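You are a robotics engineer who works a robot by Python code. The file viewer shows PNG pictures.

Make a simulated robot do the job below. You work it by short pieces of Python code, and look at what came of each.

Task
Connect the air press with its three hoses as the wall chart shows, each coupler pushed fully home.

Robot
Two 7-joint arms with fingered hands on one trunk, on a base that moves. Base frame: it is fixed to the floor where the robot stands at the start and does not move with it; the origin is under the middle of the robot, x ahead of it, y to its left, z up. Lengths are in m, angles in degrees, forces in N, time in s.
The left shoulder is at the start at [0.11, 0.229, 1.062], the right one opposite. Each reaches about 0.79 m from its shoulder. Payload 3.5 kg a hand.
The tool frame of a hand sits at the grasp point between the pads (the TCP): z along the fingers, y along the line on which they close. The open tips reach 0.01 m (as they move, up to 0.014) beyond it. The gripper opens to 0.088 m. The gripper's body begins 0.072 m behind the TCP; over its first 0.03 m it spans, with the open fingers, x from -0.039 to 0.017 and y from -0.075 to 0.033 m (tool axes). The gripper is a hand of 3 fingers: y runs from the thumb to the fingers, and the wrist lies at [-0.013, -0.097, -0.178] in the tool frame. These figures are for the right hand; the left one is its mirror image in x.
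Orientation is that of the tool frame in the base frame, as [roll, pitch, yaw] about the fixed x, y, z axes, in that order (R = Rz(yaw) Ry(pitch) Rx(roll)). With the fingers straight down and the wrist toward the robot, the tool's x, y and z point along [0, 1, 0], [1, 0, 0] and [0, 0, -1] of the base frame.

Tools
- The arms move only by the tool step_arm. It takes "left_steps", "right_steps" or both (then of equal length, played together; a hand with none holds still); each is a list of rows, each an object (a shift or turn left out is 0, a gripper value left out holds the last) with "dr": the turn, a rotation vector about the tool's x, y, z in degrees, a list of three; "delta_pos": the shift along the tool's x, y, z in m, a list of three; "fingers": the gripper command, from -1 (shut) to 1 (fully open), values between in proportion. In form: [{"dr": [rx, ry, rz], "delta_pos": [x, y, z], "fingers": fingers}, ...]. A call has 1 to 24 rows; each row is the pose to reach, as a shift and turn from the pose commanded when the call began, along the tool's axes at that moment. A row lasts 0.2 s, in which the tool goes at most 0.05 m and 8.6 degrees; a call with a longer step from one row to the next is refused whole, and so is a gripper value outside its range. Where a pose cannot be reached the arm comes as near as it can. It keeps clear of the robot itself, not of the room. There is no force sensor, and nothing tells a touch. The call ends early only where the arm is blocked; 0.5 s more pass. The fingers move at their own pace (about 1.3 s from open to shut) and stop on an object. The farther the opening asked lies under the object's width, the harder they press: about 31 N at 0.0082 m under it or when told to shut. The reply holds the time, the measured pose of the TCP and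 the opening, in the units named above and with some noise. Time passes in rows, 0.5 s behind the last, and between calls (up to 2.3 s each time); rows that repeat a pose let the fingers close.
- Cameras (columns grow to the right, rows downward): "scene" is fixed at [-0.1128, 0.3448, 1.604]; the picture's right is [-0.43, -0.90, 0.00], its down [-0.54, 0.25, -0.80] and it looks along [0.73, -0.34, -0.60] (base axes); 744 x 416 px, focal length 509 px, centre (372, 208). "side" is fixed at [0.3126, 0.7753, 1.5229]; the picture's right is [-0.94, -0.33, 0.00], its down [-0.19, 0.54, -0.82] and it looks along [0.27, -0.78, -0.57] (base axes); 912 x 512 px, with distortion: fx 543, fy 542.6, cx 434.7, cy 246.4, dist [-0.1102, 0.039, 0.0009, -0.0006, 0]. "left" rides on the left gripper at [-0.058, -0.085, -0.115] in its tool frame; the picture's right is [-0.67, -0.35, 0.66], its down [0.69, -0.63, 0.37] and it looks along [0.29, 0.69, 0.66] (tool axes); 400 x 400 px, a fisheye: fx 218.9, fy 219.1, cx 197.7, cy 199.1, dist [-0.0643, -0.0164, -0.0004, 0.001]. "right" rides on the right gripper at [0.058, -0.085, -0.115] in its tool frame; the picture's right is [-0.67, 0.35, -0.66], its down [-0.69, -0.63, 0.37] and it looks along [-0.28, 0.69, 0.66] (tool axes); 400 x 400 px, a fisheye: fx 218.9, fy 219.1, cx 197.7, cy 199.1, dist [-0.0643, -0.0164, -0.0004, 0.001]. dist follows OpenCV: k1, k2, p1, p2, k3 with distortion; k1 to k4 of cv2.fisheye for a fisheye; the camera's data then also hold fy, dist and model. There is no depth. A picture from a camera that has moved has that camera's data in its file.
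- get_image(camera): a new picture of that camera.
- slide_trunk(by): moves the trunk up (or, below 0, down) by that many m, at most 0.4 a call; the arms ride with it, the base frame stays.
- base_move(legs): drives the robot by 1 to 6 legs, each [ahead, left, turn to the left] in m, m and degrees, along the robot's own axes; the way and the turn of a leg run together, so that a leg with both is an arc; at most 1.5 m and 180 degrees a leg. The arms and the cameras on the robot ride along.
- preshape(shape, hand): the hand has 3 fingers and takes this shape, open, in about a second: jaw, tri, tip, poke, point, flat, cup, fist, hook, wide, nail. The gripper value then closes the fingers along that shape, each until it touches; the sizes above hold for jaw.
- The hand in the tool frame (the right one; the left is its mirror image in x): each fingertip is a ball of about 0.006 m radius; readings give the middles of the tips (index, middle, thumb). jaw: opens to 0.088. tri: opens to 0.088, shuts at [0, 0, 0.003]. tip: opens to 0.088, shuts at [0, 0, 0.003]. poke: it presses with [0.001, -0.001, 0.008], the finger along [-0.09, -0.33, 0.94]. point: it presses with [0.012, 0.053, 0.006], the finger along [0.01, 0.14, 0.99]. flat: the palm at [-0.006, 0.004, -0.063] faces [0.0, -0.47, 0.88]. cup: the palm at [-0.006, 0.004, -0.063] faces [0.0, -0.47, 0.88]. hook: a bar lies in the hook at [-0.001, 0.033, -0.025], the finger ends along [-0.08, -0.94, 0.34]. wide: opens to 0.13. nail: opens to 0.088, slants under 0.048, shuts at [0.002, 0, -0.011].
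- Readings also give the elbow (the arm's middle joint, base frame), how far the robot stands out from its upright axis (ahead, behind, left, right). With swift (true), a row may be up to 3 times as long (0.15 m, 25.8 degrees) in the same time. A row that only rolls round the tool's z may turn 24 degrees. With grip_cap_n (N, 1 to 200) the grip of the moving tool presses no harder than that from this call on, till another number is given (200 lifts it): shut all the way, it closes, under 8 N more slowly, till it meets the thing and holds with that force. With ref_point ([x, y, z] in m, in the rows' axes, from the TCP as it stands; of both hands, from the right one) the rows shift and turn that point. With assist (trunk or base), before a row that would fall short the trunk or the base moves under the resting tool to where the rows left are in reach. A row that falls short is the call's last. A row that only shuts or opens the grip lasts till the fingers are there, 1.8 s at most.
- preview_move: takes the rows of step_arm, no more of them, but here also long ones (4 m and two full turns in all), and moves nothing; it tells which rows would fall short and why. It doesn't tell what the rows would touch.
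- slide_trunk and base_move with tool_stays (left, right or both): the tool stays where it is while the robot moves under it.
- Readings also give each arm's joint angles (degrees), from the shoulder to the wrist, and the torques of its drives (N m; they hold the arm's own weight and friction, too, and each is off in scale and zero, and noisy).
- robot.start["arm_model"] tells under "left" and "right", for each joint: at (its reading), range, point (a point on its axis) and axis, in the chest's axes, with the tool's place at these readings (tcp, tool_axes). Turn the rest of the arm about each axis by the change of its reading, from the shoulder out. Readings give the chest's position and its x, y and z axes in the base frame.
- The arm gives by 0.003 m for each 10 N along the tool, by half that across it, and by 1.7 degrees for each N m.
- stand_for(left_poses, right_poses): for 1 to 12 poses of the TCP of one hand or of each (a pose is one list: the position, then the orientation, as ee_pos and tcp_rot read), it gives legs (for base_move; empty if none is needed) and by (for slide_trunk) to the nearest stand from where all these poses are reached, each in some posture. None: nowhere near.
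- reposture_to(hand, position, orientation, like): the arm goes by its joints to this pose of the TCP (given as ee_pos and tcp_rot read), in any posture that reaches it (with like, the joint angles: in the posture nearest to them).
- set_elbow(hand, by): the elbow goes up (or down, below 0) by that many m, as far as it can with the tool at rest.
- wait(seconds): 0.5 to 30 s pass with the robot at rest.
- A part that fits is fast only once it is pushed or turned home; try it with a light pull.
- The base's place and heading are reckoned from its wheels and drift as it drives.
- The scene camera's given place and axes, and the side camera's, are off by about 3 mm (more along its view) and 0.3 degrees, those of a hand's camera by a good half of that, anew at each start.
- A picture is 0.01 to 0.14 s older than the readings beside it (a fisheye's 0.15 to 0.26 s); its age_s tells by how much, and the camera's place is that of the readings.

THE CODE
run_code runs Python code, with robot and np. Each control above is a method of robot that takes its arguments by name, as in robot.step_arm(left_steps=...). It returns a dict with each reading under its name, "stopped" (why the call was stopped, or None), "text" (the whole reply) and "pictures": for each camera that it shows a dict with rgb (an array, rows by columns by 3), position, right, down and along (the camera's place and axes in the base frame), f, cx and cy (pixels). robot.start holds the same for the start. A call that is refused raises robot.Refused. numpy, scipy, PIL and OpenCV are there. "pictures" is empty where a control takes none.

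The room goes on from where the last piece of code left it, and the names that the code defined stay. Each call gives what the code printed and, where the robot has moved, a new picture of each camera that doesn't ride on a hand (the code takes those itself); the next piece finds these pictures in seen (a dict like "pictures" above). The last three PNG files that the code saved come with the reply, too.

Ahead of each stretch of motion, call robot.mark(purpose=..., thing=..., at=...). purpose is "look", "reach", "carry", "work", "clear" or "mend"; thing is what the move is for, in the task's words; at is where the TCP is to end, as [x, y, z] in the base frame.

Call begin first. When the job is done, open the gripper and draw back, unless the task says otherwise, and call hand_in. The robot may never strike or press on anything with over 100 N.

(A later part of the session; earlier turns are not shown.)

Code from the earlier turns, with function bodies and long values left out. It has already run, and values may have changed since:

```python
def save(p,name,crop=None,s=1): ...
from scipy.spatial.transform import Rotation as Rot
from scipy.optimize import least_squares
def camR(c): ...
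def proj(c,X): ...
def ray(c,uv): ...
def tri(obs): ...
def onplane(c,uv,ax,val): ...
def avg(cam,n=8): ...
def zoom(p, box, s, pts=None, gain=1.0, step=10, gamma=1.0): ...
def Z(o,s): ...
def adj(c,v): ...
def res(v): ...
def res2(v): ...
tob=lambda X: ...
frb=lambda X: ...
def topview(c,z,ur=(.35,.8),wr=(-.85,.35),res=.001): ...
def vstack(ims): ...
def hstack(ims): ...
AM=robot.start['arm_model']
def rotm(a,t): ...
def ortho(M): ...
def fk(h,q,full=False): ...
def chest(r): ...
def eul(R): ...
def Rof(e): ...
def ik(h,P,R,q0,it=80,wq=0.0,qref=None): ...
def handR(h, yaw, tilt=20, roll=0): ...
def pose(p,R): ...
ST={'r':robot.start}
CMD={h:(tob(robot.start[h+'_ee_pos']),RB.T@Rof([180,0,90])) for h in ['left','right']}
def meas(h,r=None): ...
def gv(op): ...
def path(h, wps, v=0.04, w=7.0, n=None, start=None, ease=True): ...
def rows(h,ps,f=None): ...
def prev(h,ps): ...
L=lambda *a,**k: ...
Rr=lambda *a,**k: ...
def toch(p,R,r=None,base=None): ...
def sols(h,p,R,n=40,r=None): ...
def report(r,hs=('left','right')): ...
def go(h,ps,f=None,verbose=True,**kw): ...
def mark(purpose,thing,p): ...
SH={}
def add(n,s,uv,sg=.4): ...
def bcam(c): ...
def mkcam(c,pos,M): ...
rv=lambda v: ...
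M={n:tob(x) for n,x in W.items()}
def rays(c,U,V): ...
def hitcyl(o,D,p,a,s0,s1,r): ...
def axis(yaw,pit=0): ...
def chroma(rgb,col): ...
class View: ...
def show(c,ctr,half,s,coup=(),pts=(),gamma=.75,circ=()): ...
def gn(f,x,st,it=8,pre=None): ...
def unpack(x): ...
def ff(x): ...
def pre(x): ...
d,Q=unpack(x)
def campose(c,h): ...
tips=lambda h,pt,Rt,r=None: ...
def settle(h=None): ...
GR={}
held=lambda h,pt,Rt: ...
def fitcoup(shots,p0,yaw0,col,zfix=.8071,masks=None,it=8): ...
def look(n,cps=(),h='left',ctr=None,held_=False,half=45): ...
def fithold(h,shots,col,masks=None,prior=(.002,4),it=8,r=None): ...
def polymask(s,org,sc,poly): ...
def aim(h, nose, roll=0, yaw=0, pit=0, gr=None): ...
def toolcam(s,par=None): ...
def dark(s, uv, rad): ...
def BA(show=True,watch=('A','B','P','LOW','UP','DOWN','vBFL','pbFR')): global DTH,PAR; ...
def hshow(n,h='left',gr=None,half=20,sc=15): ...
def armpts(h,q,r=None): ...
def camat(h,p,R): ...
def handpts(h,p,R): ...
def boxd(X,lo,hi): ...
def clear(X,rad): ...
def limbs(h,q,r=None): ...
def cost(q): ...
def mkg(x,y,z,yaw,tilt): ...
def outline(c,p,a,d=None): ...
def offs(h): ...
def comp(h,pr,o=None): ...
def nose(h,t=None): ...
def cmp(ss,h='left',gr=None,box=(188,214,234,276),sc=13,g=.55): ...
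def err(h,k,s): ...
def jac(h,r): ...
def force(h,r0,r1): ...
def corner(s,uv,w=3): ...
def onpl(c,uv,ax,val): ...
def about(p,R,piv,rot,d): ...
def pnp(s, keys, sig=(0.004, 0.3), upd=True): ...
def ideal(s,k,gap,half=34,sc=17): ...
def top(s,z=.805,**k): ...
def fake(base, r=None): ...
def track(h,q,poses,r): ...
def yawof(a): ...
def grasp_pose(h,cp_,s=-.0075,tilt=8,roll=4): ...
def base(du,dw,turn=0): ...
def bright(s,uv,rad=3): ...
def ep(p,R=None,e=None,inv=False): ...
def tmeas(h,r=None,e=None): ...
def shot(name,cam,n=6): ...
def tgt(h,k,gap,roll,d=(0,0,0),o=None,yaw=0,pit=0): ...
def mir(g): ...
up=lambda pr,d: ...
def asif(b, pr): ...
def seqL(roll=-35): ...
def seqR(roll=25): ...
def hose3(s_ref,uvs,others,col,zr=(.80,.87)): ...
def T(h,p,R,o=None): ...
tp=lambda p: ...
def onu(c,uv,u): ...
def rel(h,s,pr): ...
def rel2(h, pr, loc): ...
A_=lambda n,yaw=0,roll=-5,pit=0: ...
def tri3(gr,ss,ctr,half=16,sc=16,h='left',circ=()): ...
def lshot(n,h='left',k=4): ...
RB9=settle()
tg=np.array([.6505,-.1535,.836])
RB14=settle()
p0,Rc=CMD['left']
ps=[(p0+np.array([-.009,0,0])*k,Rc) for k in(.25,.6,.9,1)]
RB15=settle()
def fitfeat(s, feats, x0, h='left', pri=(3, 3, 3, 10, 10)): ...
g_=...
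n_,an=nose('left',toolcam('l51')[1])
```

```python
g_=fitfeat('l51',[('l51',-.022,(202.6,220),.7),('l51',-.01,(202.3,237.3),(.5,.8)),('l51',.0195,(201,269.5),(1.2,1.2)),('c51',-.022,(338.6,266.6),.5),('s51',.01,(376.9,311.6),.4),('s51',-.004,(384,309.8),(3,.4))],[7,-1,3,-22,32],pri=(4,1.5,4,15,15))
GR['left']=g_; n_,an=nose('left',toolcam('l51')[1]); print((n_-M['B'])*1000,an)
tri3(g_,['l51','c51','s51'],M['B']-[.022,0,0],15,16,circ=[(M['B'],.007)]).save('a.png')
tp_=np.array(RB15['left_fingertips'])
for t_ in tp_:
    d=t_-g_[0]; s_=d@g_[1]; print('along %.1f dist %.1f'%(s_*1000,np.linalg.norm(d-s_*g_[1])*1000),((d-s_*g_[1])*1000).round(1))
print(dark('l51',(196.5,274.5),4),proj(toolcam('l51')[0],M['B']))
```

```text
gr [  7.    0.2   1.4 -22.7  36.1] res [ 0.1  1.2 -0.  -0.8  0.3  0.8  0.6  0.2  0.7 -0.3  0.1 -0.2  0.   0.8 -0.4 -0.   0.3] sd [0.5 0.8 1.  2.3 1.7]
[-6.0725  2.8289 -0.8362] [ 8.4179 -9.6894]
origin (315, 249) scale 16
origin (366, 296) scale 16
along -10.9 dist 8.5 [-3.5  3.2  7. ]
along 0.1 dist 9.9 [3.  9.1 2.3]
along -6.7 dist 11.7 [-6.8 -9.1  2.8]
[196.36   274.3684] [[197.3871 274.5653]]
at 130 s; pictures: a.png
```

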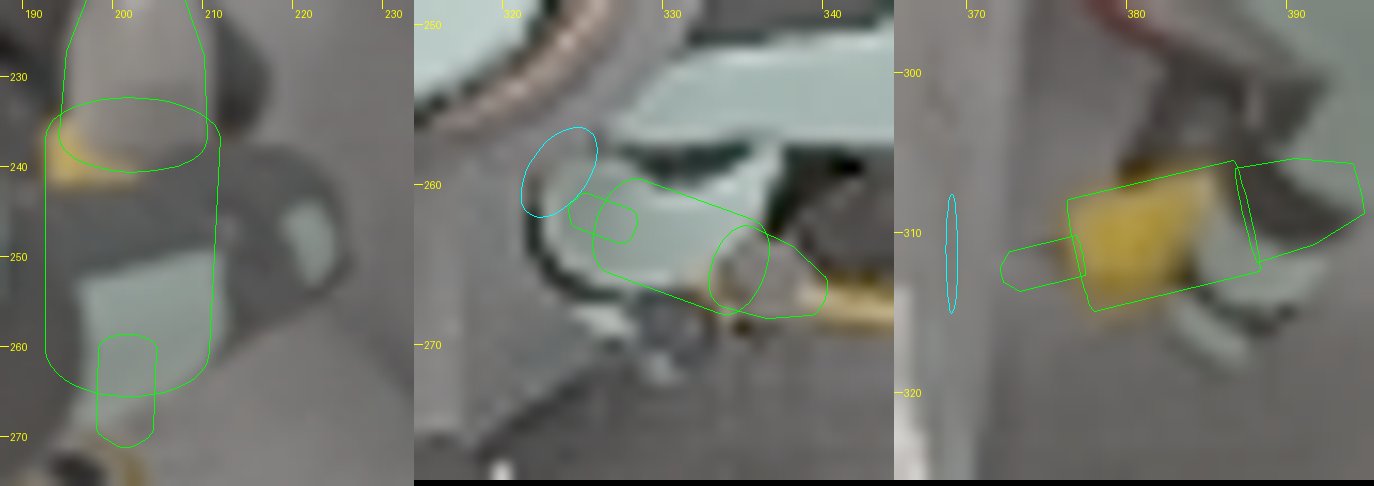

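```python
GR['left']=mkg(6.7,-.4,.7,-24,35)
pr=aim('left',M['B']+[-.004,0,0],-4); p0,Rc=CMD['left']
print('rot',np.degrees(Rot.from_matrix(pr[1]@meas('left')[1].T).as_rotvec()))
best=min(np.arange(-30,30,1.),key=lambda ro:Rot.from_matrix(aim('left',M['B'],ro)[1]@meas('left')[1].T).magnitude()); print(best)
pr=aim('left',M['B']+[-.004,0,0],best); LOC=np.array([-.0005,-.0003,-.0002])
g0,Rg=rel2('left',pr,LOC); print(pr[0],meas('left')[0])
q,e=ik('left',*toch(g0,Rg),ST['r']['left_joint angles']); print(q.round(),e)
mark('carry','yellow hose coupler to valve B',pr[0])
r=go('left',path('left',[(g0,Rg)],n=4),-1); RB16=settle(); print(RB16['left_fingertips'])
lshot('52',k=8); n_,an=nose('left',toolcam('l52')[1]); print((n_-M['B'])*1000,an)
tri3(GR['left'],['l52','c52','s52'],M['B']-[.018,0,0],15,16,circ=[(M['B'],.007)]).save('a.png')
hstack([zoom(SH['l52'],(175,200,235,290),7,gamma=.6,pts=proj(toolcam('l52')[0],M['B'])-.5),zoom(SH['s52'],(362,292,398,328),17,gamma=.7)]).save('b.png')
```

```text
rot [  5.7853  -8.1889 -10.0116]
-10.0
[ 0.6409 -0.1532  0.837 ] [ 0.6387 -0.1529  0.8405]
[ 74. 105. -74. 125. 123. -31. -75.] 2.5350553630607683e-06
left t 131.4 tcp [ 0.6414 -0.1533  0.8366] err mm [-2.8  0.2  3.9] rot err [ 0.2  0.1 -0.2] open 0.0082 
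  q [74.2, 106.1, -73.0, 126.9, 123.9, -31.3, -74.6] elbow [0.437 0.175 1.108] tq [4.91, 5.29, 5.36, -0.97, -0.02, 0.47, -0.01] 
  tips [[-0.0047, 0.007, 0.0017], [0.0101, 0.0093, 0.0038], [-0.0047, -0.0063, 0.0006]]
[[-0.0047, 0.007, 0.0017], [0.0101, 0.0093, 0.0038], [-0.0047, -0.0063, 0.0006]]
[-3.9618 -0.5083 -0.9105] [-0.2167  0.026 ]
origin (314, 248) scale 16
origin (364, 296) scale 16
at 132 s; pictures: scene, side, a.png, b.png
```

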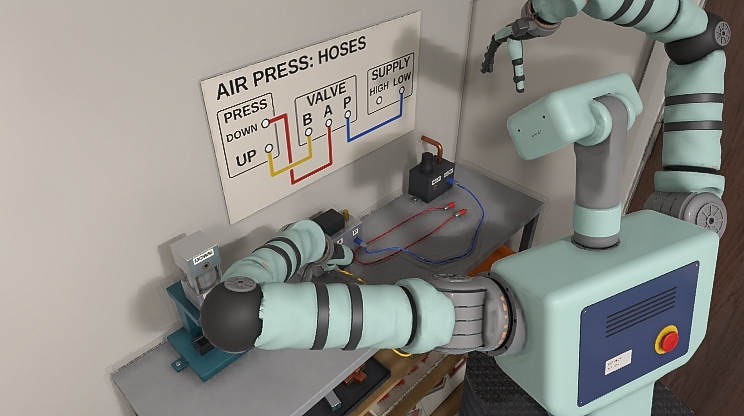

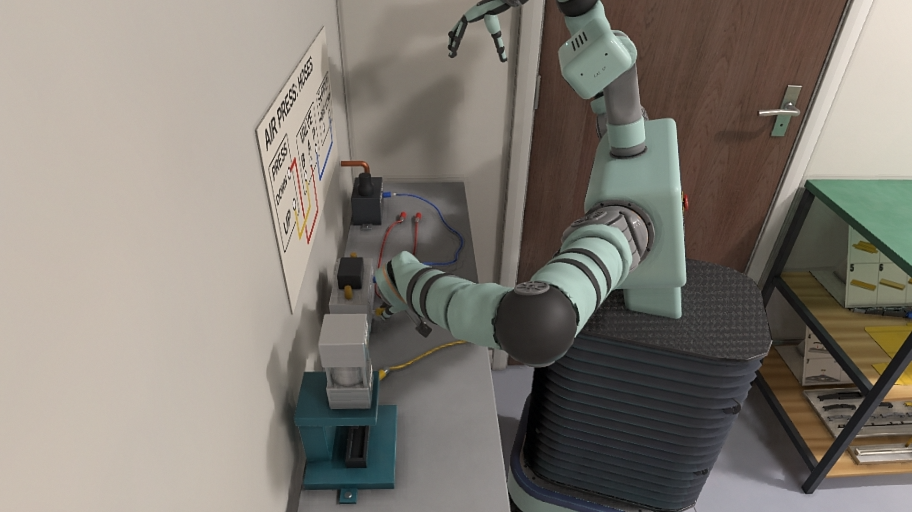

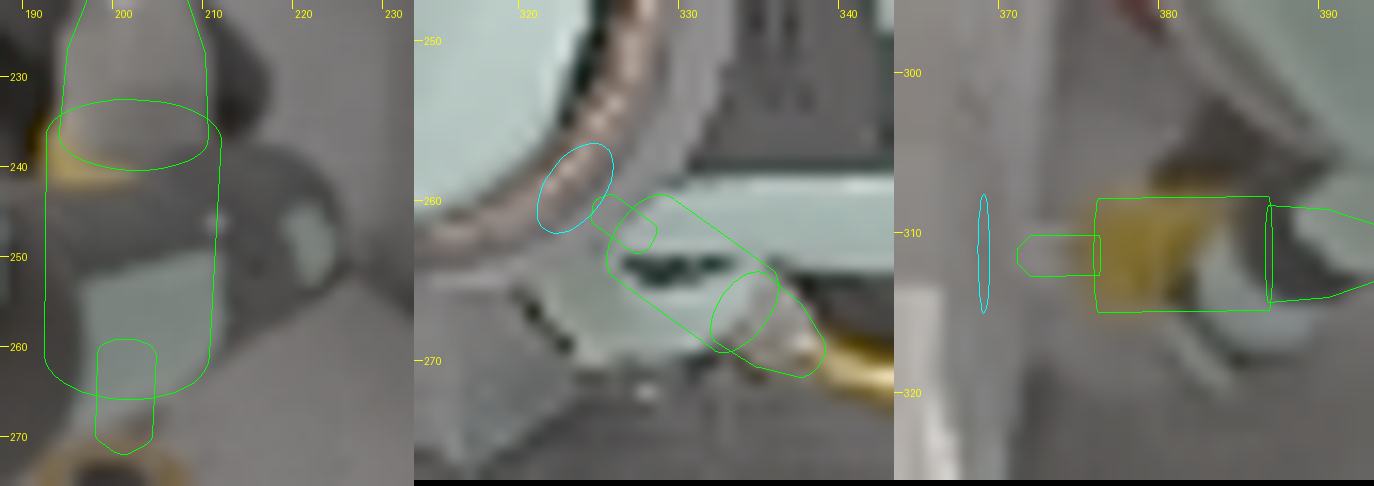

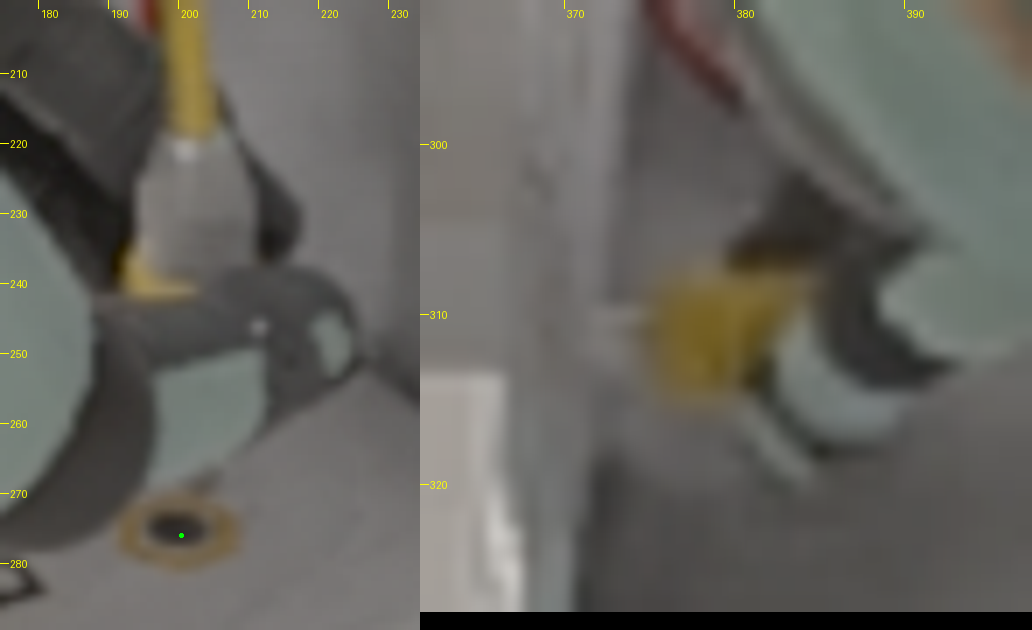

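```python
p0,Rc=CMD['left']; PB0=p0.copy()
mark('work','yellow hose coupler into valve B',meas('left')[0]+[.016,0,.001])
nz=nose('left')[0]; g0,Rg=about(p0,Rc,nz-meas('left')[0]+p0-p0,[0,0,0],[0,0,0]) if 0 else (p0,Rc)
ps=[(p0+np.array(d),Rc) for d in([.001,-.0002,.001],[.004,-.0002,.0013],[.008,0,.0012],[.012,.0002,.001],[.015,.0004,.0008])]
r=go('left',ps,-1,grip_cap_n=16); RB17=settle(); print((meas('left',RB17)[0]-meas('left',RB16)[0])*1000); force('left',RB16,RB17); print(RB17['left_fingertips'])
lshot('53',k=8); print(toolcam('l53')[1][0])
hstack([ideal('l53','B',.003,34,7),ideal('c53','B',.003,15,16),ideal('s53','B',.003,15,16)]).save('b.png')
for s in('s49','s53'): print(s,chroma(SH[s]['rgb'],'yellow')[308:313,366:376].mean(0).round())
```

```text
left t 133.4 tcp [ 0.6534 -0.1522  0.8361] err mm [-5.8  0.9  2.6] rot err [ 0.2  0.3 -0.4] open 0.0064 
  q [74.3, 104.3, -72.5, 123.7, 126.5, -33.2, -76.4] elbow [0.447 0.172 1.108] tq [7.54, 6.72, 7.7, -3.89, -0.59, 1.4, -0.22] 
  tips [[-0.0051, 0.0052, 0.0017], [0.0104, 0.0074, 0.0029], [-0.0056, -0.0031, -0.0001]]
[12.444   0.9628 -0.4   ]
dtau [ 2.08  1.61  2.5  -2.63 -0.6   0.91 -0.25] force at tcp [-6.6 -0.1 -3.9] resid [-0.35  0.06  0.19  0.09 -0.06 -0.   -0.01] wrench [-5.93  0.07 -3.95 -0.09  0.16 -0.13]
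[[-0.0058, 0.0039, 0.0009], [0.0088, 0.0075, 0.0022], [-0.0059, -0.0022, 0.0006]]
[ 0.6534 -0.1526  0.8357]
origin (166, 205) scale 7
origin (314, 248) scale 16
origin (364, 296) scale 16
s49 [ 6. 10. 19. 39. 61. 75. 77. 70. 54. 32.]
s53 [ 5.  5.  6.  8. 10. 22. 36. 45. 46. 44.]
at 134 s; pictures: scene, side, b.png
```

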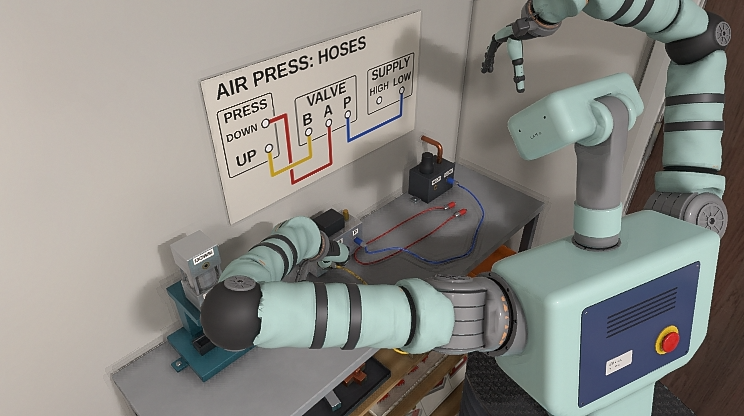

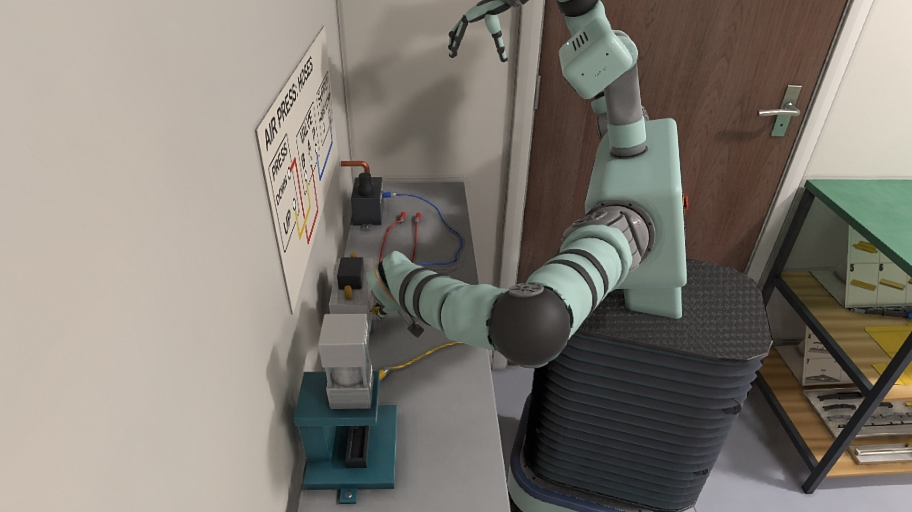

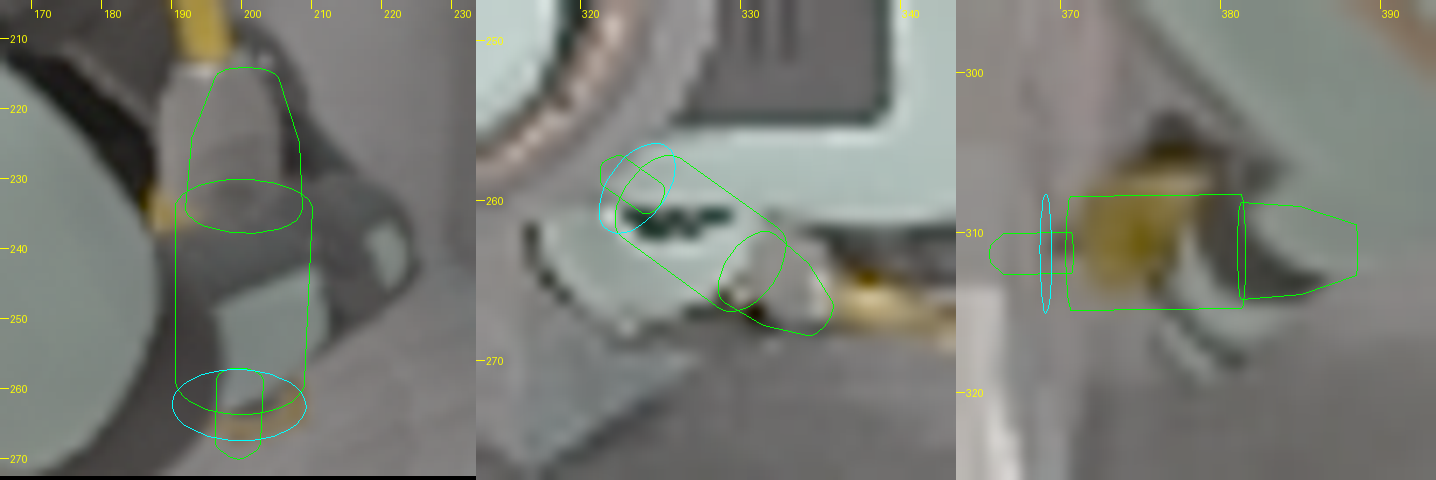

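```python
p0,Rc=CMD['left']; OU=(np.array([-.0027,.0005,.0037]),rv(np.radians([.2,.2,-.1])))
GP=mkg(8.4,-2.2,4.85,-15,12)
pr=aim('left',M['B']+[.0055,-.0005,.0012],-4,gr=GP); g0,Rg=comp('left',(pr[0]-LOC,pr[1]),OU); print(pr[0],g0,p0)
mark('mend','yellow coupler in B: take the sleeve anew',pr[0])
u0=p0+[-.002,0,.001]
ps=[(u0,Rc),(u0,Rc)]+path('left',[(g0,Rg)],n=4,start=(u0,Rc))
r=go('left',ps,gv(.021)); RB18=settle()
lshot('54',k=8); print(toolcam('l54')[1][0]-pr[0])
hstack([ideal('l54','B',.004,30,8),ideal('c54','B',.004,15,16),ideal('s54','B',.004,15,16)]).save('b.png')
for s in('s49','s54'): print(s,chroma(SH[s]['rgb'],'yellow')[308:313,366:376].mean(0).round())
for s in('l54','c54','s54'):
    c=toolcam(s)[0]; X=M['B']-[.036,0,0]; print(s,proj(c,X)[0]-.5,[(proj(c,X+d*.001)-proj(c,X))[0].round(2).tolist() for d in np.eye(3)])
```

```text
[ 0.6465 -0.1557  0.8443] [ 0.6497 -0.1559  0.8408] [ 0.6592 -0.1531  0.8335]
left t 135.9 tcp [ 0.6469 -0.1548  0.8436] err mm [-2.7  1.1  2.8] rot err [ 0.   0.1 -0. ] open 0.0201 
  q [82.2, 99.9, -76.3, 115.7, 141.0, -49.5, -58.0] elbow [0.468 0.157 1.101] tq [6.39, 5.71, 5.75, -0.73, 0.13, 0.41, 0.0] 
  tips [[-0.0049, 0.0176, 0.0036], [0.0091, 0.0173, 0.0033], [-0.0006, -0.0169, 0.0026]]
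[-0.0004  0.0007  0.0004]
origin (180, 217) scale 8
origin (315, 249) scale 16
origin (365, 296) scale 16
s49 [ 6. 10. 19. 39. 61. 75. 77. 70. 54. 32.]
s54 [ 3.  2.  3.  6. 11. 25. 44. 48. 35. 17.]
l54 [219.8245 228.5791] [[-0.63, 1.22], [0.77, 0.74], [-1.05, -0.19]]
c54 [334.6391 267.1555] [[-0.31, -0.22], [-0.34, 0.23], [-0.02, -0.34]]
s54 [388.2339 311.1246] [[-0.53, 0.01], [-0.02, 0.35], [-0.02, -0.4]]
at 136 s; pictures: scene, side, b.png
```

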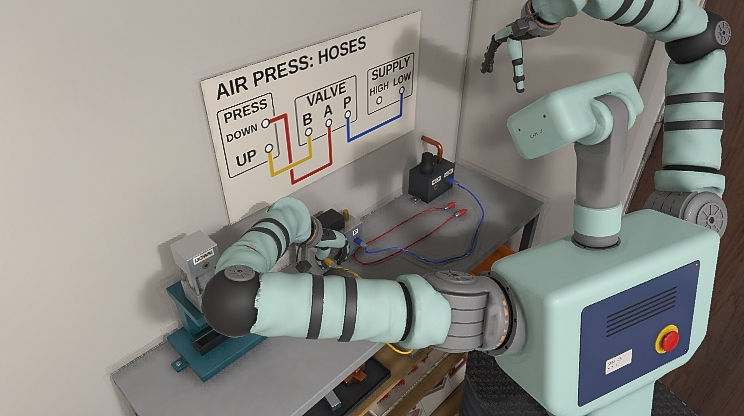

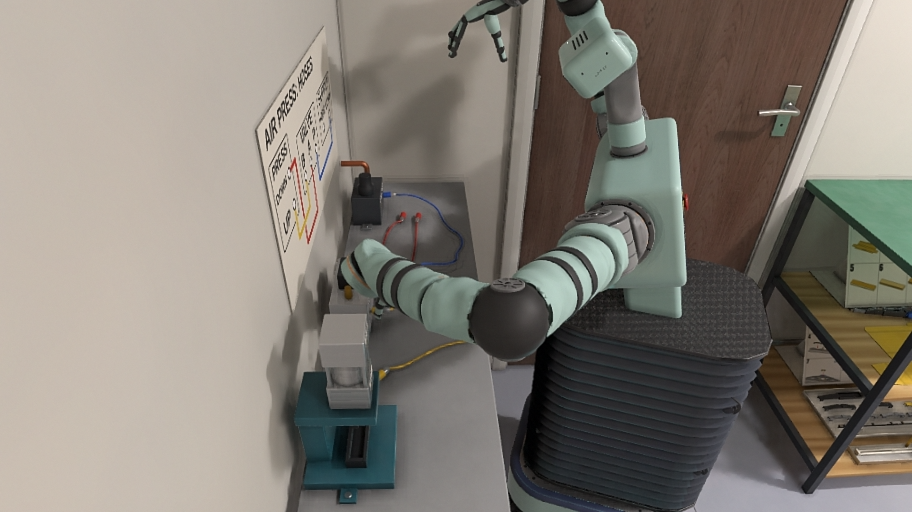

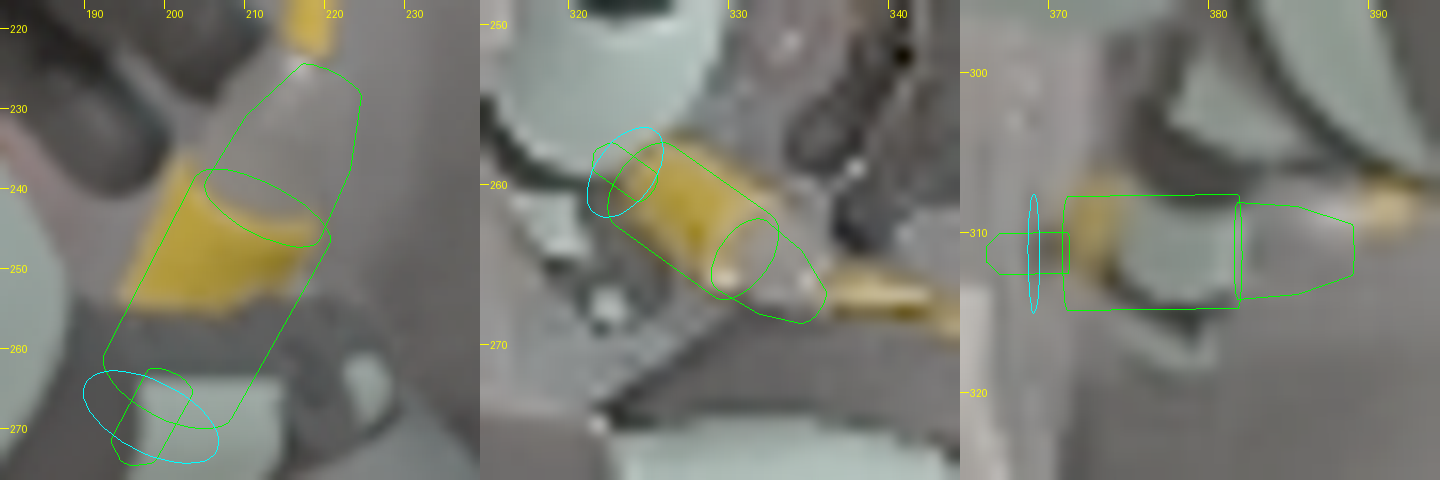

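```python
p0,Rc=CMD['left']; g0=p0+[0,.0003,-.0008]
mark('work','yellow hose coupler into valve B',meas('left')[0]+[.008,.002,-.001])
ps=[(g0,Rc)]*3+[(g0+np.array(d),Rc) for d in([.001,.0012,-.0005],[.004,.0022,-.001],[.008,.003,-.001],[.012,.0035,-.001],[.015,.0038,-.001],[.0165,.004,-.001])]
r=go('left',ps,-1,grip_cap_n=20); RB19=settle(); print((meas('left',RB19)[0]-meas('left',RB18)[0])*1000); force('left',RB18,RB19); print(RB19['left_fingertips'])
lshot('55',k=8); print(toolcam('l55')[1][0])
hstack([ideal('l55','B',.0,30,8),ideal('c55','B',.0,15,16),ideal('s55','B',.0,15,16)]).save('b.png')
hstack([zoom(SH['s49'],(355,290,395,325),16,gamma=.7),zoom(SH['s55'],(355,290,395,325),16,gamma=.7)]).save('a.png')
for s in('s49','s55'): print(s,chroma(SH[s]['rgb'],'yellow')[308:313,366:376].mean(0).round())
```

```text
left t 138.9 tcp [ 0.6555 -0.1534  0.8414] err mm [-10.7  -1.8   2.4] rot err [ 0.1  0.2 -0.4] open 0.0031 
  q [81.6, 98.1, -75.9, 111.9, 143.4, -51.7, -60.2] elbow [0.473 0.156 1.099] tq [10.39, 9.81, 10.1, -9.11, -2.05, 2.17, -0.67] 
  tips [[-0.0064, 0.0095, 0.0051], [0.0103, 0.0084, 0.0028], [-0.003, -0.0093, 0.0018]]
[ 9.0389  1.2876 -3.5   ]
dtau [ 3.96  3.95  4.25 -8.01 -2.24  1.9  -0.62] force at tcp [-20.1  -2.6  -4.1] resid [-0.1  -0.59  0.5   0.06 -0.11 -0.02  0.03] wrench [-21.16  -0.38  -4.4   -0.57  -0.11   0.02]
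[[-0.0064, 0.0095, 0.0051], [0.0103, 0.0084, 0.0028], [-0.003, -0.0093, 0.0018]]
[ 0.6551 -0.1537  0.8412]
origin (178, 210) scale 8
origin (313, 248) scale 16
origin (363, 296) scale 16
s49 [ 6. 10. 19. 39. 61. 75. 77. 70. 54. 32.]
s55 [ 5.  9. 19. 36. 48. 42. 24. 10.  4.  2.]
at 139 s; pictures: scene, side, b.png, a.png
```

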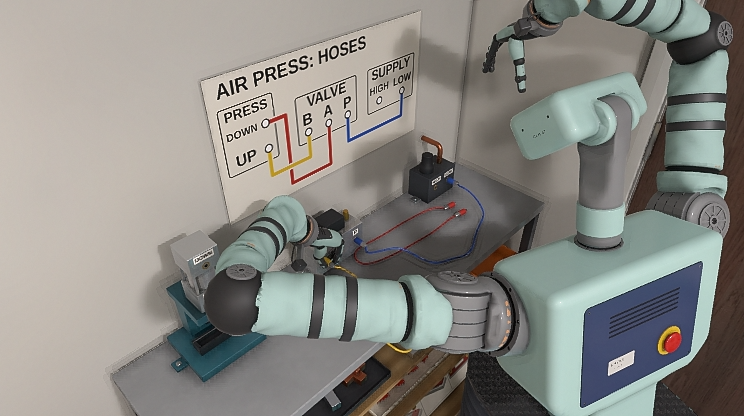

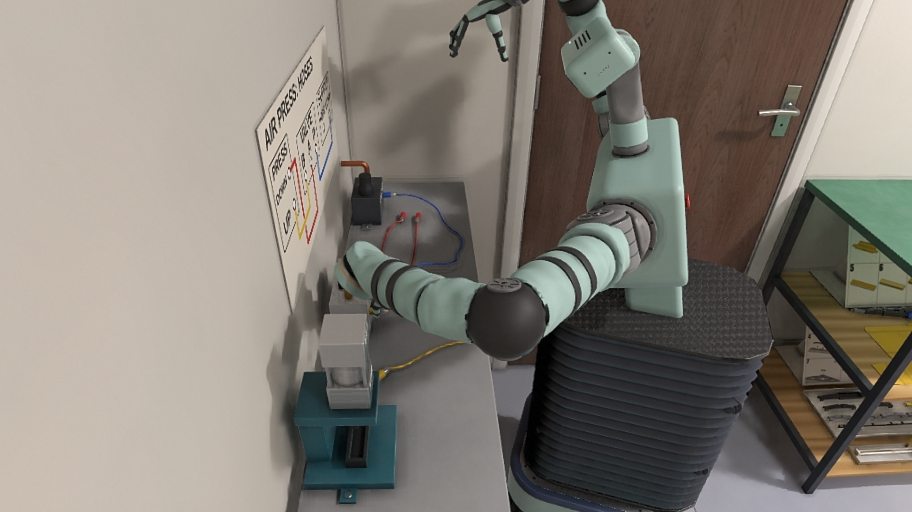

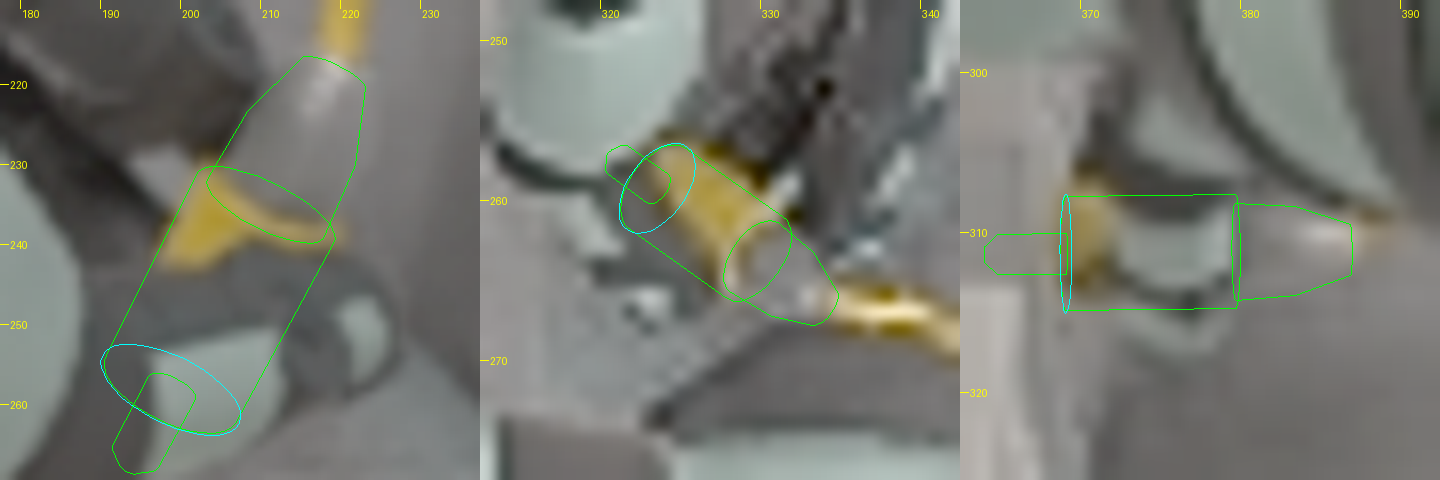

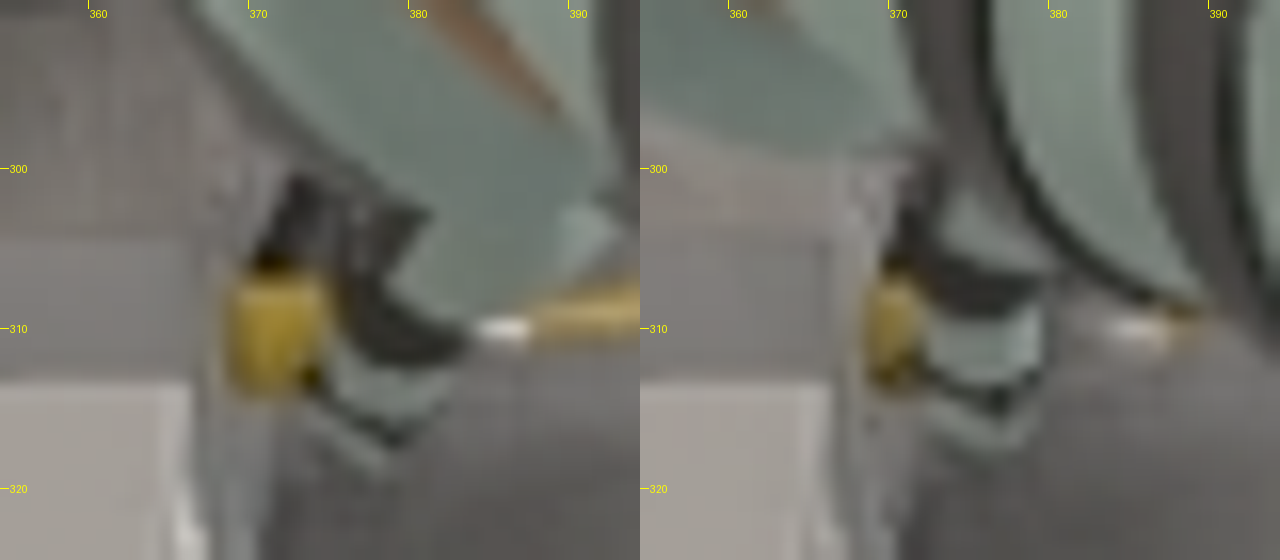

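```python
p0,Rc=CMD['left']
r=go('left',[(p0+[.0015,.0003,.0003],Rc),(p0+[.0028,.0005,.0006],Rc)],-1); force('left',RB18,r)
mark('work','light pull on the yellow coupler in B',meas('left')[0]+[-.006,0,0])
p0,Rc=CMD['left']
ps=[(p0+np.array([-.0155,-.003,.0005])*k,Rc) for k in(.15,.4,.65,.87,1)]
r=go('left',ps,-1); RB20=settle(); force('left',RB18,RB20); print(RB20['left_fingertips'])
lshot('56',k=8); print(toolcam('l56')[1][0])
hstack([ideal('l56','B',.0,30,8),ideal('c56','B',.0,15,16),ideal('s56','B',.0,15,16)]).save('b.png')
for s in('s55','s56'): print(s,chroma(SH[s]['rgb'],'yellow')[308:313,366:376].mean(0).round())
```

```text
left t 140.1 tcp [ 0.6558 -0.1544  0.842 ] err mm [-13.2  -3.3   2.4] rot err [ 0.2  0.2 -0.8] open 0.0035 
  q [81.5, 97.8, -75.9, 111.3, 143.9, -52.3, -60.6] elbow [0.473 0.154 1.097] tq [11.5, 11.06, 10.8, -11.29, -2.74, 2.8, -0.83] 
  tips [[-0.0062, 0.0112, 0.0047], [0.0103, 0.0084, 0.0028], [-0.0041, -0.0084, 0.0015]]
dtau [  4.77   5.58   5.07 -10.43  -2.91   2.42  -0.83] force at tcp [-26.2  -3.7  -4.7] resid [-0.25 -0.36  0.45  0.07 -0.09 -0.02  0.01] wrench [-26.66  -2.29  -5.02  -0.38  -0.03  -0.01]
left t 141.5 tcp [ 0.654  -0.1523  0.8427] err mm [0.5 1.8 2.6] rot err [ 0.2 -0.4  0.2] open 0.0027 
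  q [81.5, 99.5, -75.5, 114.5, 141.4, -50.1, -58.6] elbow [0.469 0.157 1.103] tq [6.41, 5.17, 5.27, 1.38, 0.82, -0.01, 0.25] 
  tips [[-0.0078, 0.0057, 0.0036], [0.0093, 0.0078, 0.0037], [-0.0024, -0.0107, 0.0028]]
dtau [ 0.2   0.39  0.75 -0.27  0.11 -0.12  0.05] force at tcp [ 0.9 -1.9 -2.9] resid [-0.37 -0.55  0.23 -0.15  0.03 -0.02  0.02] wrench [-1.   -0.56 -2.6  -0.2  -0.38  0.21]
[[-0.0014, 0.0074, 0.0037], [0.01, 0.009, 0.0041], [-0.0013, -0.0101, 0.0016]]
[ 0.6498 -0.1544  0.8414]
origin (176, 217) scale 8
origin (313, 248) scale 16
origin (363, 296) scale 16
s55 [ 5.  9. 19. 36. 48. 42. 24. 10.  4.  2.]
s56 [ 6.  9. 17. 34. 56. 69. 67. 52. 30. 12.]
at 142 s; pictures: scene, side, b.png
```

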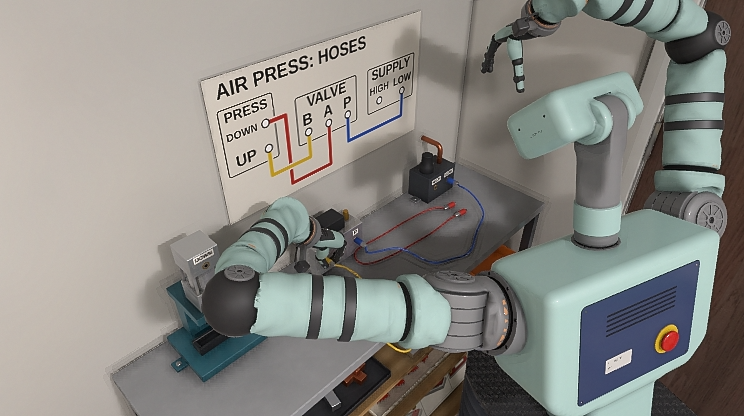

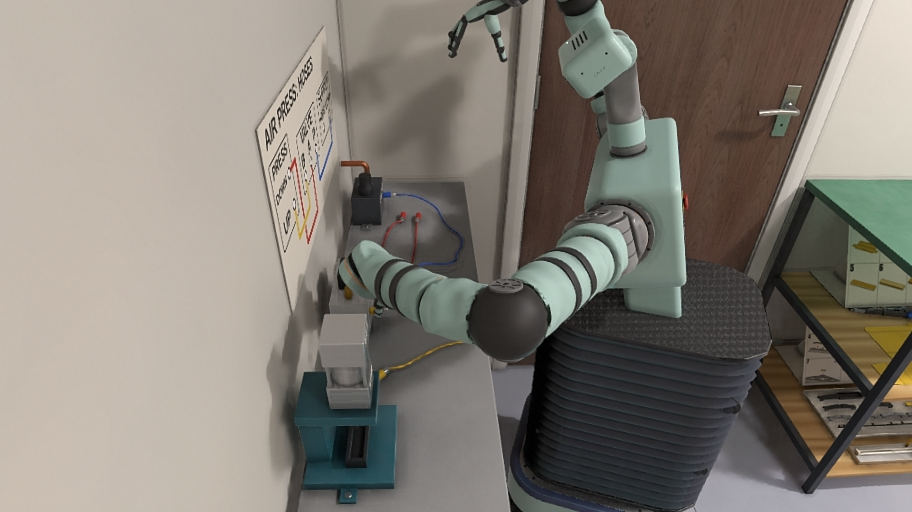

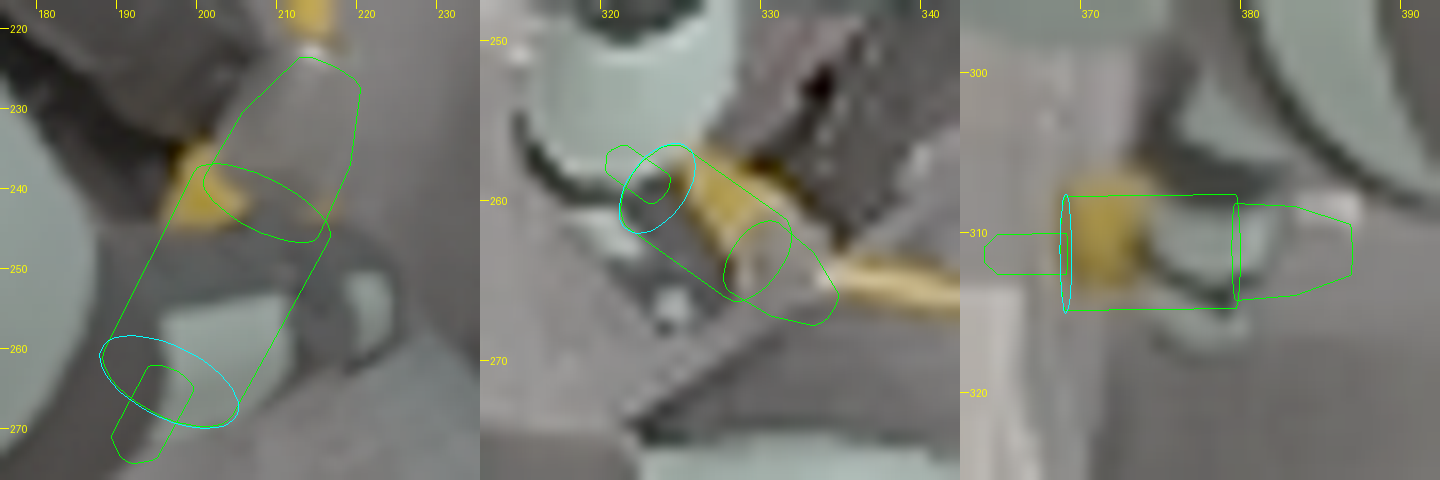

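```python
p0,Rc=CMD['left']
mark('clear','yellow coupler in B',meas('left')[0]+[-.012,.004,.03])
ps=[(p0+[0,0,-.0005],Rc)]+path('left',[(p0+[-.012,.003,.03],Rc)],n=3)
r=go('left',ps,gv(.024),grip_cap_n=5); settle()
lshot('57',k=8)
hstack([ideal('l57','B',.0,30,8),ideal('c57','B',.0,15,16),ideal('s57','B',.0,15,16)]).save('b.png')
for s in('s55','s57'): print(s,chroma(SH[s]['rgb'],'yellow')[308:313,366:383].mean(0).round())
save(SH['l57'],'a.png',s=2)
```

```text
left t 144.3 tcp [ 0.6395 -0.1502  0.873 ] err mm [-1.9  0.9  2.9] rot err [ 0.2 -0.2  0.1] open 0.0247 
  q [83.6, 103.1, -73.4, 117.6, 143.7, -53.6, -55.1] elbow [0.453 0.166 1.112] tq [6.4, 4.48, 5.79, -1.16, 0.24, 0.32, -0.03] 
  tips [[-0.0044, 0.0178, 0.003], [0.0091, 0.0183, 0.0032], [-0.0003, -0.0191, 0.0035]]
origin (197, 228) scale 8
origin (313, 248) scale 16
origin (363, 296) scale 16
s55 [ 5.  9. 19. 36. 48. 42. 24. 10.  4.  2.  2.  2.  1.  1.  1.  3.  4.]
s57 [ 5.  8. 16. 36. 60. 77. 85. 87. 88. 88. 87. 80. 65. 45. 25. 12.  6.]
at 145 s; pictures: scene, side, b.png, a.png
```

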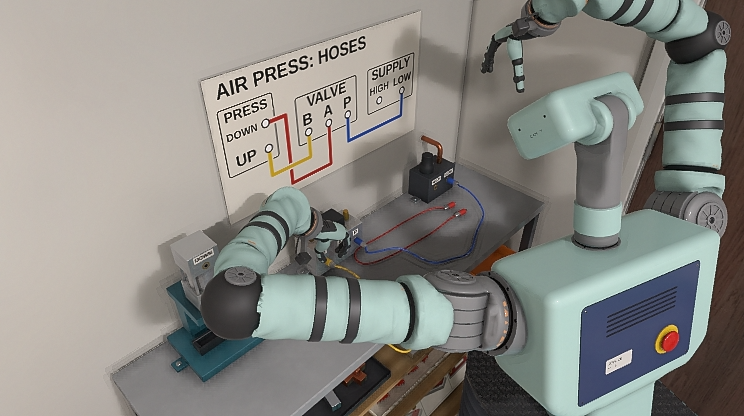

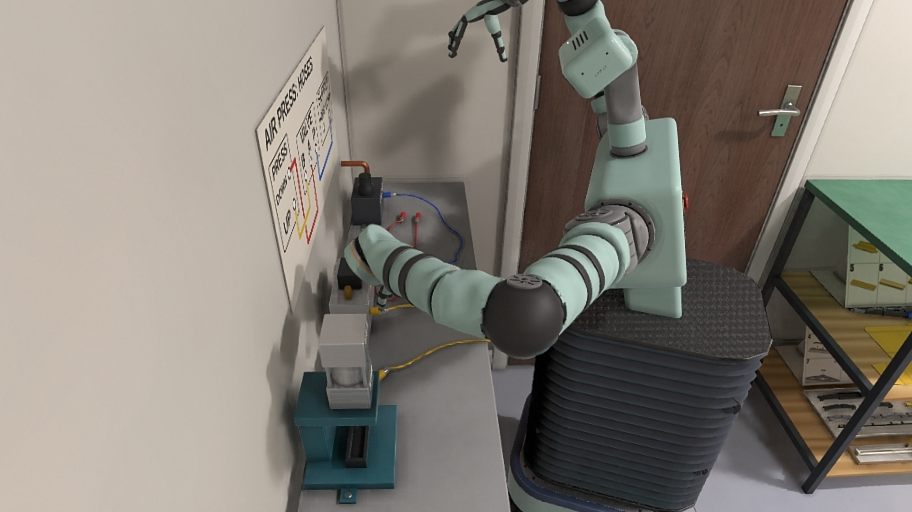

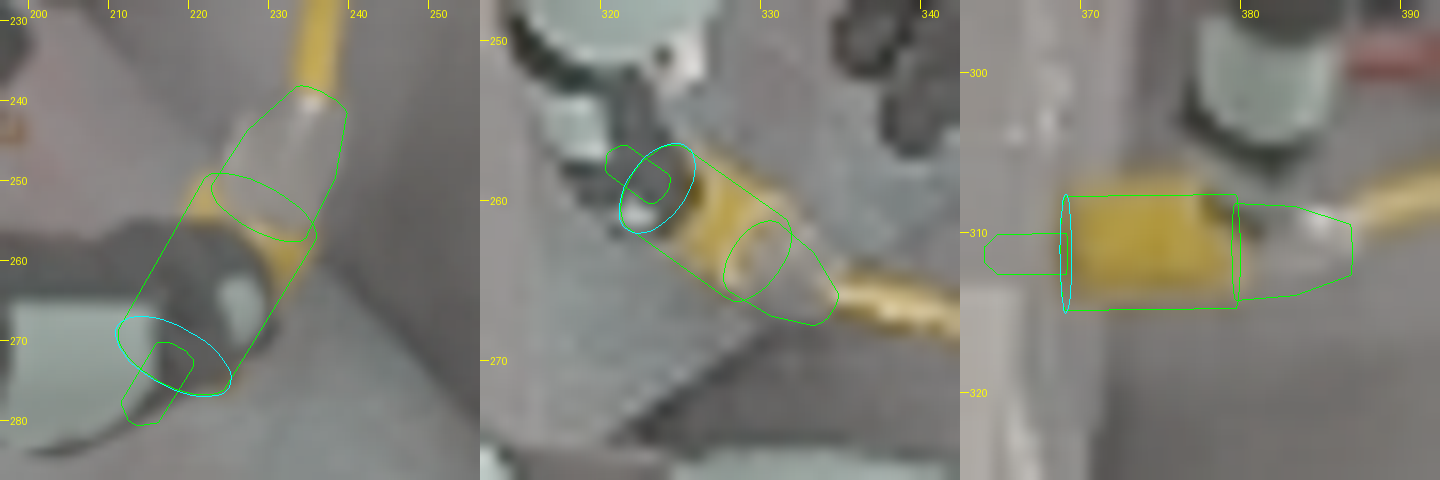

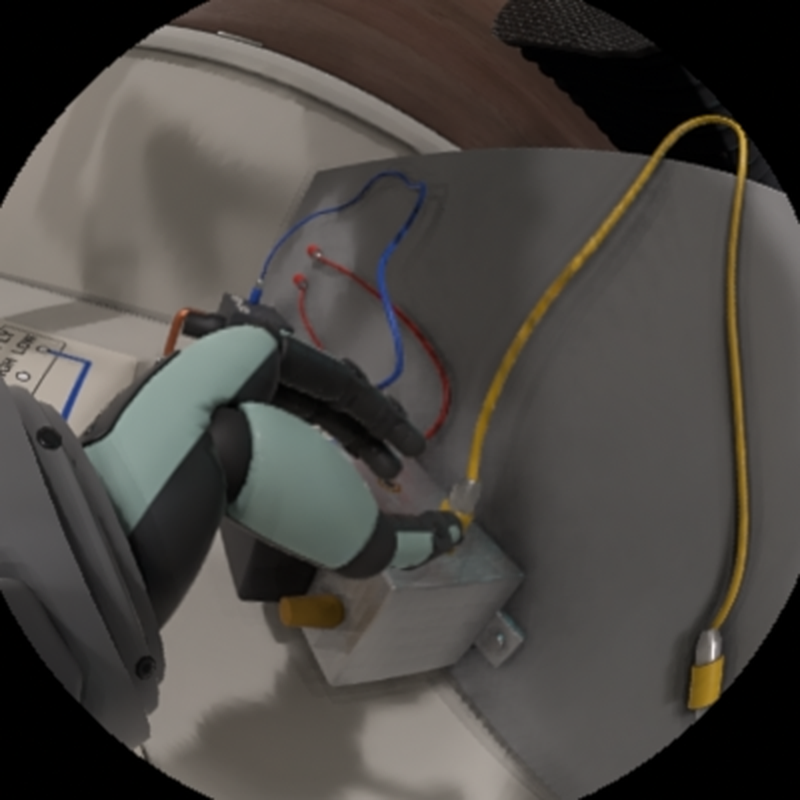

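```python
for s in('0left','l1','l3','l5','l8','l13','l17','l19'):
    r=SH[s].get('r',robot.start); print(s,r['left_joint angles'],meas('left',r)[0].round(3),r['robot x, y, heading'],np.round(r['chest position'],3))
GC=mkg(8.2,-1.5,7,-4,8); GPm=mir(GP); GCm=mir(GC)
def trk(h,q,poses,r,first_free=False):
    p0,R0,_=armpts(h,q,r); rg=np.array(AM[h]['range']); mm=1e9; cl=1e9; er=0; step=0; Qs=[]; sing=1e9
    for i,(p,R) in enumerate(poses):
        for pp,RR in path(h,[(p,R)],start=(p0,R0),ease=False,v=.048,w=8):
            q2,e=ik(h,*toch(pp,RR,r),q,it=25); 
            if not(first_free and i==0):
                step=max(step,abs(q2-q).max()); er=max(er,e); mm=min(mm,np.minimum(q2-rg[:,0],rg[:,1]-q2).min()); X,rad=limbs(h,q2,r); cl=min(cl,clear(X,rad)[7:].min())
            q=q2
        p0,R0=p,R; Qs.append(q)
    return dict(margin=mm,clear=cl,err=er,step=step,Q=np.array(Qs))
def seqL(roll=-28):
    g2=grasp_pose('left',Q['Y2'])
    return [up(g2,[0,0,.05]),g2,aim('left',M['UP']+[-.06,-.04,0],roll/2,10,gr=GC),aim('left',M['UP']+[.004,0,0],roll,gr=GC),aim('left',M['UP']+[.015,0,0],roll,gr=GP)]
import time; t0=time.time(); res=[]
qL=ST['r']['left_joint angles']
for b in[(.088,-.254,0)]+[(u,w,hd) for u in(.06,.11) for w in(-.15,-.05,.05) for hd in(0,20)]:
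    o=trk('left',qL,seqL(),fake(b),True); print(b,{k:round(float(v),3) for k,v in o.items() if k!='Q'},o['Q'][1].round(),o['Q'][-1].round())
print(time.time()-t0)
```

```text
0left [162.7, 83.9, -81.2, 84.7, 164.2, -146.2, 96.7] [0.494 0.122 1.3  ] [-0.0029, 0.0026, 0.2] [0.059 0.001 1.038]
l1 [123.4, 79.5, -95.4, 131.7, 112.9, -120.5, 130.7] [0.543 0.08  0.932] [-0.0029, 0.0026, 0.2] [0.06  0.001 1.038]
l3 [102.8, 74.4, -96.3, 124.2, 85.1, -104.3, 127.9] [0.585 0.075 0.812] [-0.0028, 0.0026, 0.2] [0.059 0.    1.04 ]
l5 [101.9, 87.1, -91.4, 133.1, 79.0, -88.3, 125.4] [0.567 0.074 0.84 ] [-0.0029, 0.0026, 0.2] [0.059 0.001 1.038]
l8 [94.4, 37.4, -63.0, 71.3, 111.2, -60.1, -14.5] [ 0.605 -0.251  0.866] [-0.0029, 0.0026, 0.2] [0.06  0.    1.038]
l13 [93.6, 30.2, -58.5, 52.7, 114.1, -63.6, -33.6] [ 0.657 -0.251  0.846] [-0.003, 0.0026, 0.2] [ 0.056 -0.001  1.037]
l17 [93.0, 86.9, -84.7, 141.9, 72.6, -96.3, 121.1] [0.535 0.077 0.835] [-0.0029, 0.0026, 0.2] [0.058 0.001 1.038]
l19 [96.1, 88.0, -83.8, 139.6, 76.8, -94.7, 117.4] [0.546 0.078 0.856] [-0.0029, 0.0026, 0.2] [0.058 0.002 1.041]
(0.088, -0.254, 0) {'margin': 0.0, 'clear': 0.038, 'err': 0.063, 'step': 60.188} [ 67. 120. -81. 131.  60. -20.  42.] [ 170.  147. -130.   88.  164. -116.  -54.]
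(0.06, -0.15, 0) {'margin': 0.0, 'clear': 0.038, 'err': 0.028, 'step': 37.536} [ 77. 101. -78. 129.  60. -43.  61.] [ 170.  141. -140.   97.  164.  -97.  -60.]
(0.06, -0.15, 20) {'margin': 0.0, 'clear': 0.038, 'err': 0.0, 'step': 22.243} [ 93.  67. -83. 112.  69. -50.  52.] [  60.   68.  -18.   78.  164. -104.  -52.]
(0.06, -0.05, 0) {'margin': 0.0, 'clear': 0.038, 'err': 0.02, 'step': 38.457} [ 85.  82. -80. 126.  61. -62.  76.] [ 166.  129. -147.  108.  164.  -72.  -69.]
(0.06, -0.05, 20) {'margin': 0.01, 'clear': 0.038, 'err': 0.0, 'step': 19.321} [ 98.  50. -84. 105.  67. -59.  65.] [ 76.  73. -48.  89. 164. -75. -64.]
(0.06, 0.05, 0) {'margin': 0.189, 'clear': 0.029, 'err': 0.0, 'step': 68.912} [ 94.  64. -83. 116.  64. -72.  85.] [ 36.  94. -15. 110. 160. -56. -64.]
(0.06, 0.05, 20) {'margin': 12.209, 'clear': 0.038, 'err': 0.0, 'step': 18.383} [103.  33. -86.  92.  69. -63.  71.] [ 84.  63. -55.  93. 152. -62. -58.]
(0.11, -0.15, 0) {'margin': 0.0, 'clear': 0.038, 'err': 0.019, 'step': 52.377} [ 74. 105. -78. 140.  52. -47.  72.] [ 169.  147. -134.  103.  164. -104.  -52.]
(0.11, -0.15, 20) {'margin': 0.0, 'clear': 0.038, 'err': 0.0, 'step': 45.297} [ 90.  71. -81. 123.  64. -56.  62.] [ 48.  72.  -9.  92. 164. -99. -51.]
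(0.11, -0.05, 0) {'margin': 0.0, 'clear': 0.029, 'err': 0.0, 'step': 48.098} [ 83.  83. -79. 137.  59. -70.  86.] [ 50. 127. -56. 116.  -7.  64.  38.]
(0.11, -0.05, 20) {'margin': 0.947, 'clear': 0.038, 'err': 0.0, 'step': 23.044} [ 96.  52. -83. 117.  64. -67.  76.] [ 69.  80. -44. 103. 163. -68. -64.]
(0.11, 0.05, 0) {'margin': 0.0, 'clear': 0.013, 'err': 0.0, 'step': 35.375} [ 93.  63. -83. 126.  64. -81.  96.] [ 21.  78.  12. 121. 141. -67. -39.]
(0.11, 0.05, 20) {'margin': 14.707, 'clear': 0.032, 'err': 0.0, 'step': 21.903} [102.  34. -85. 103.  67. -71.  82.] [ 83.  70. -56. 107. 149. -53. -56.]
1.9381968975067139
at 145 s; pictures: none, as the robot has not moved
```

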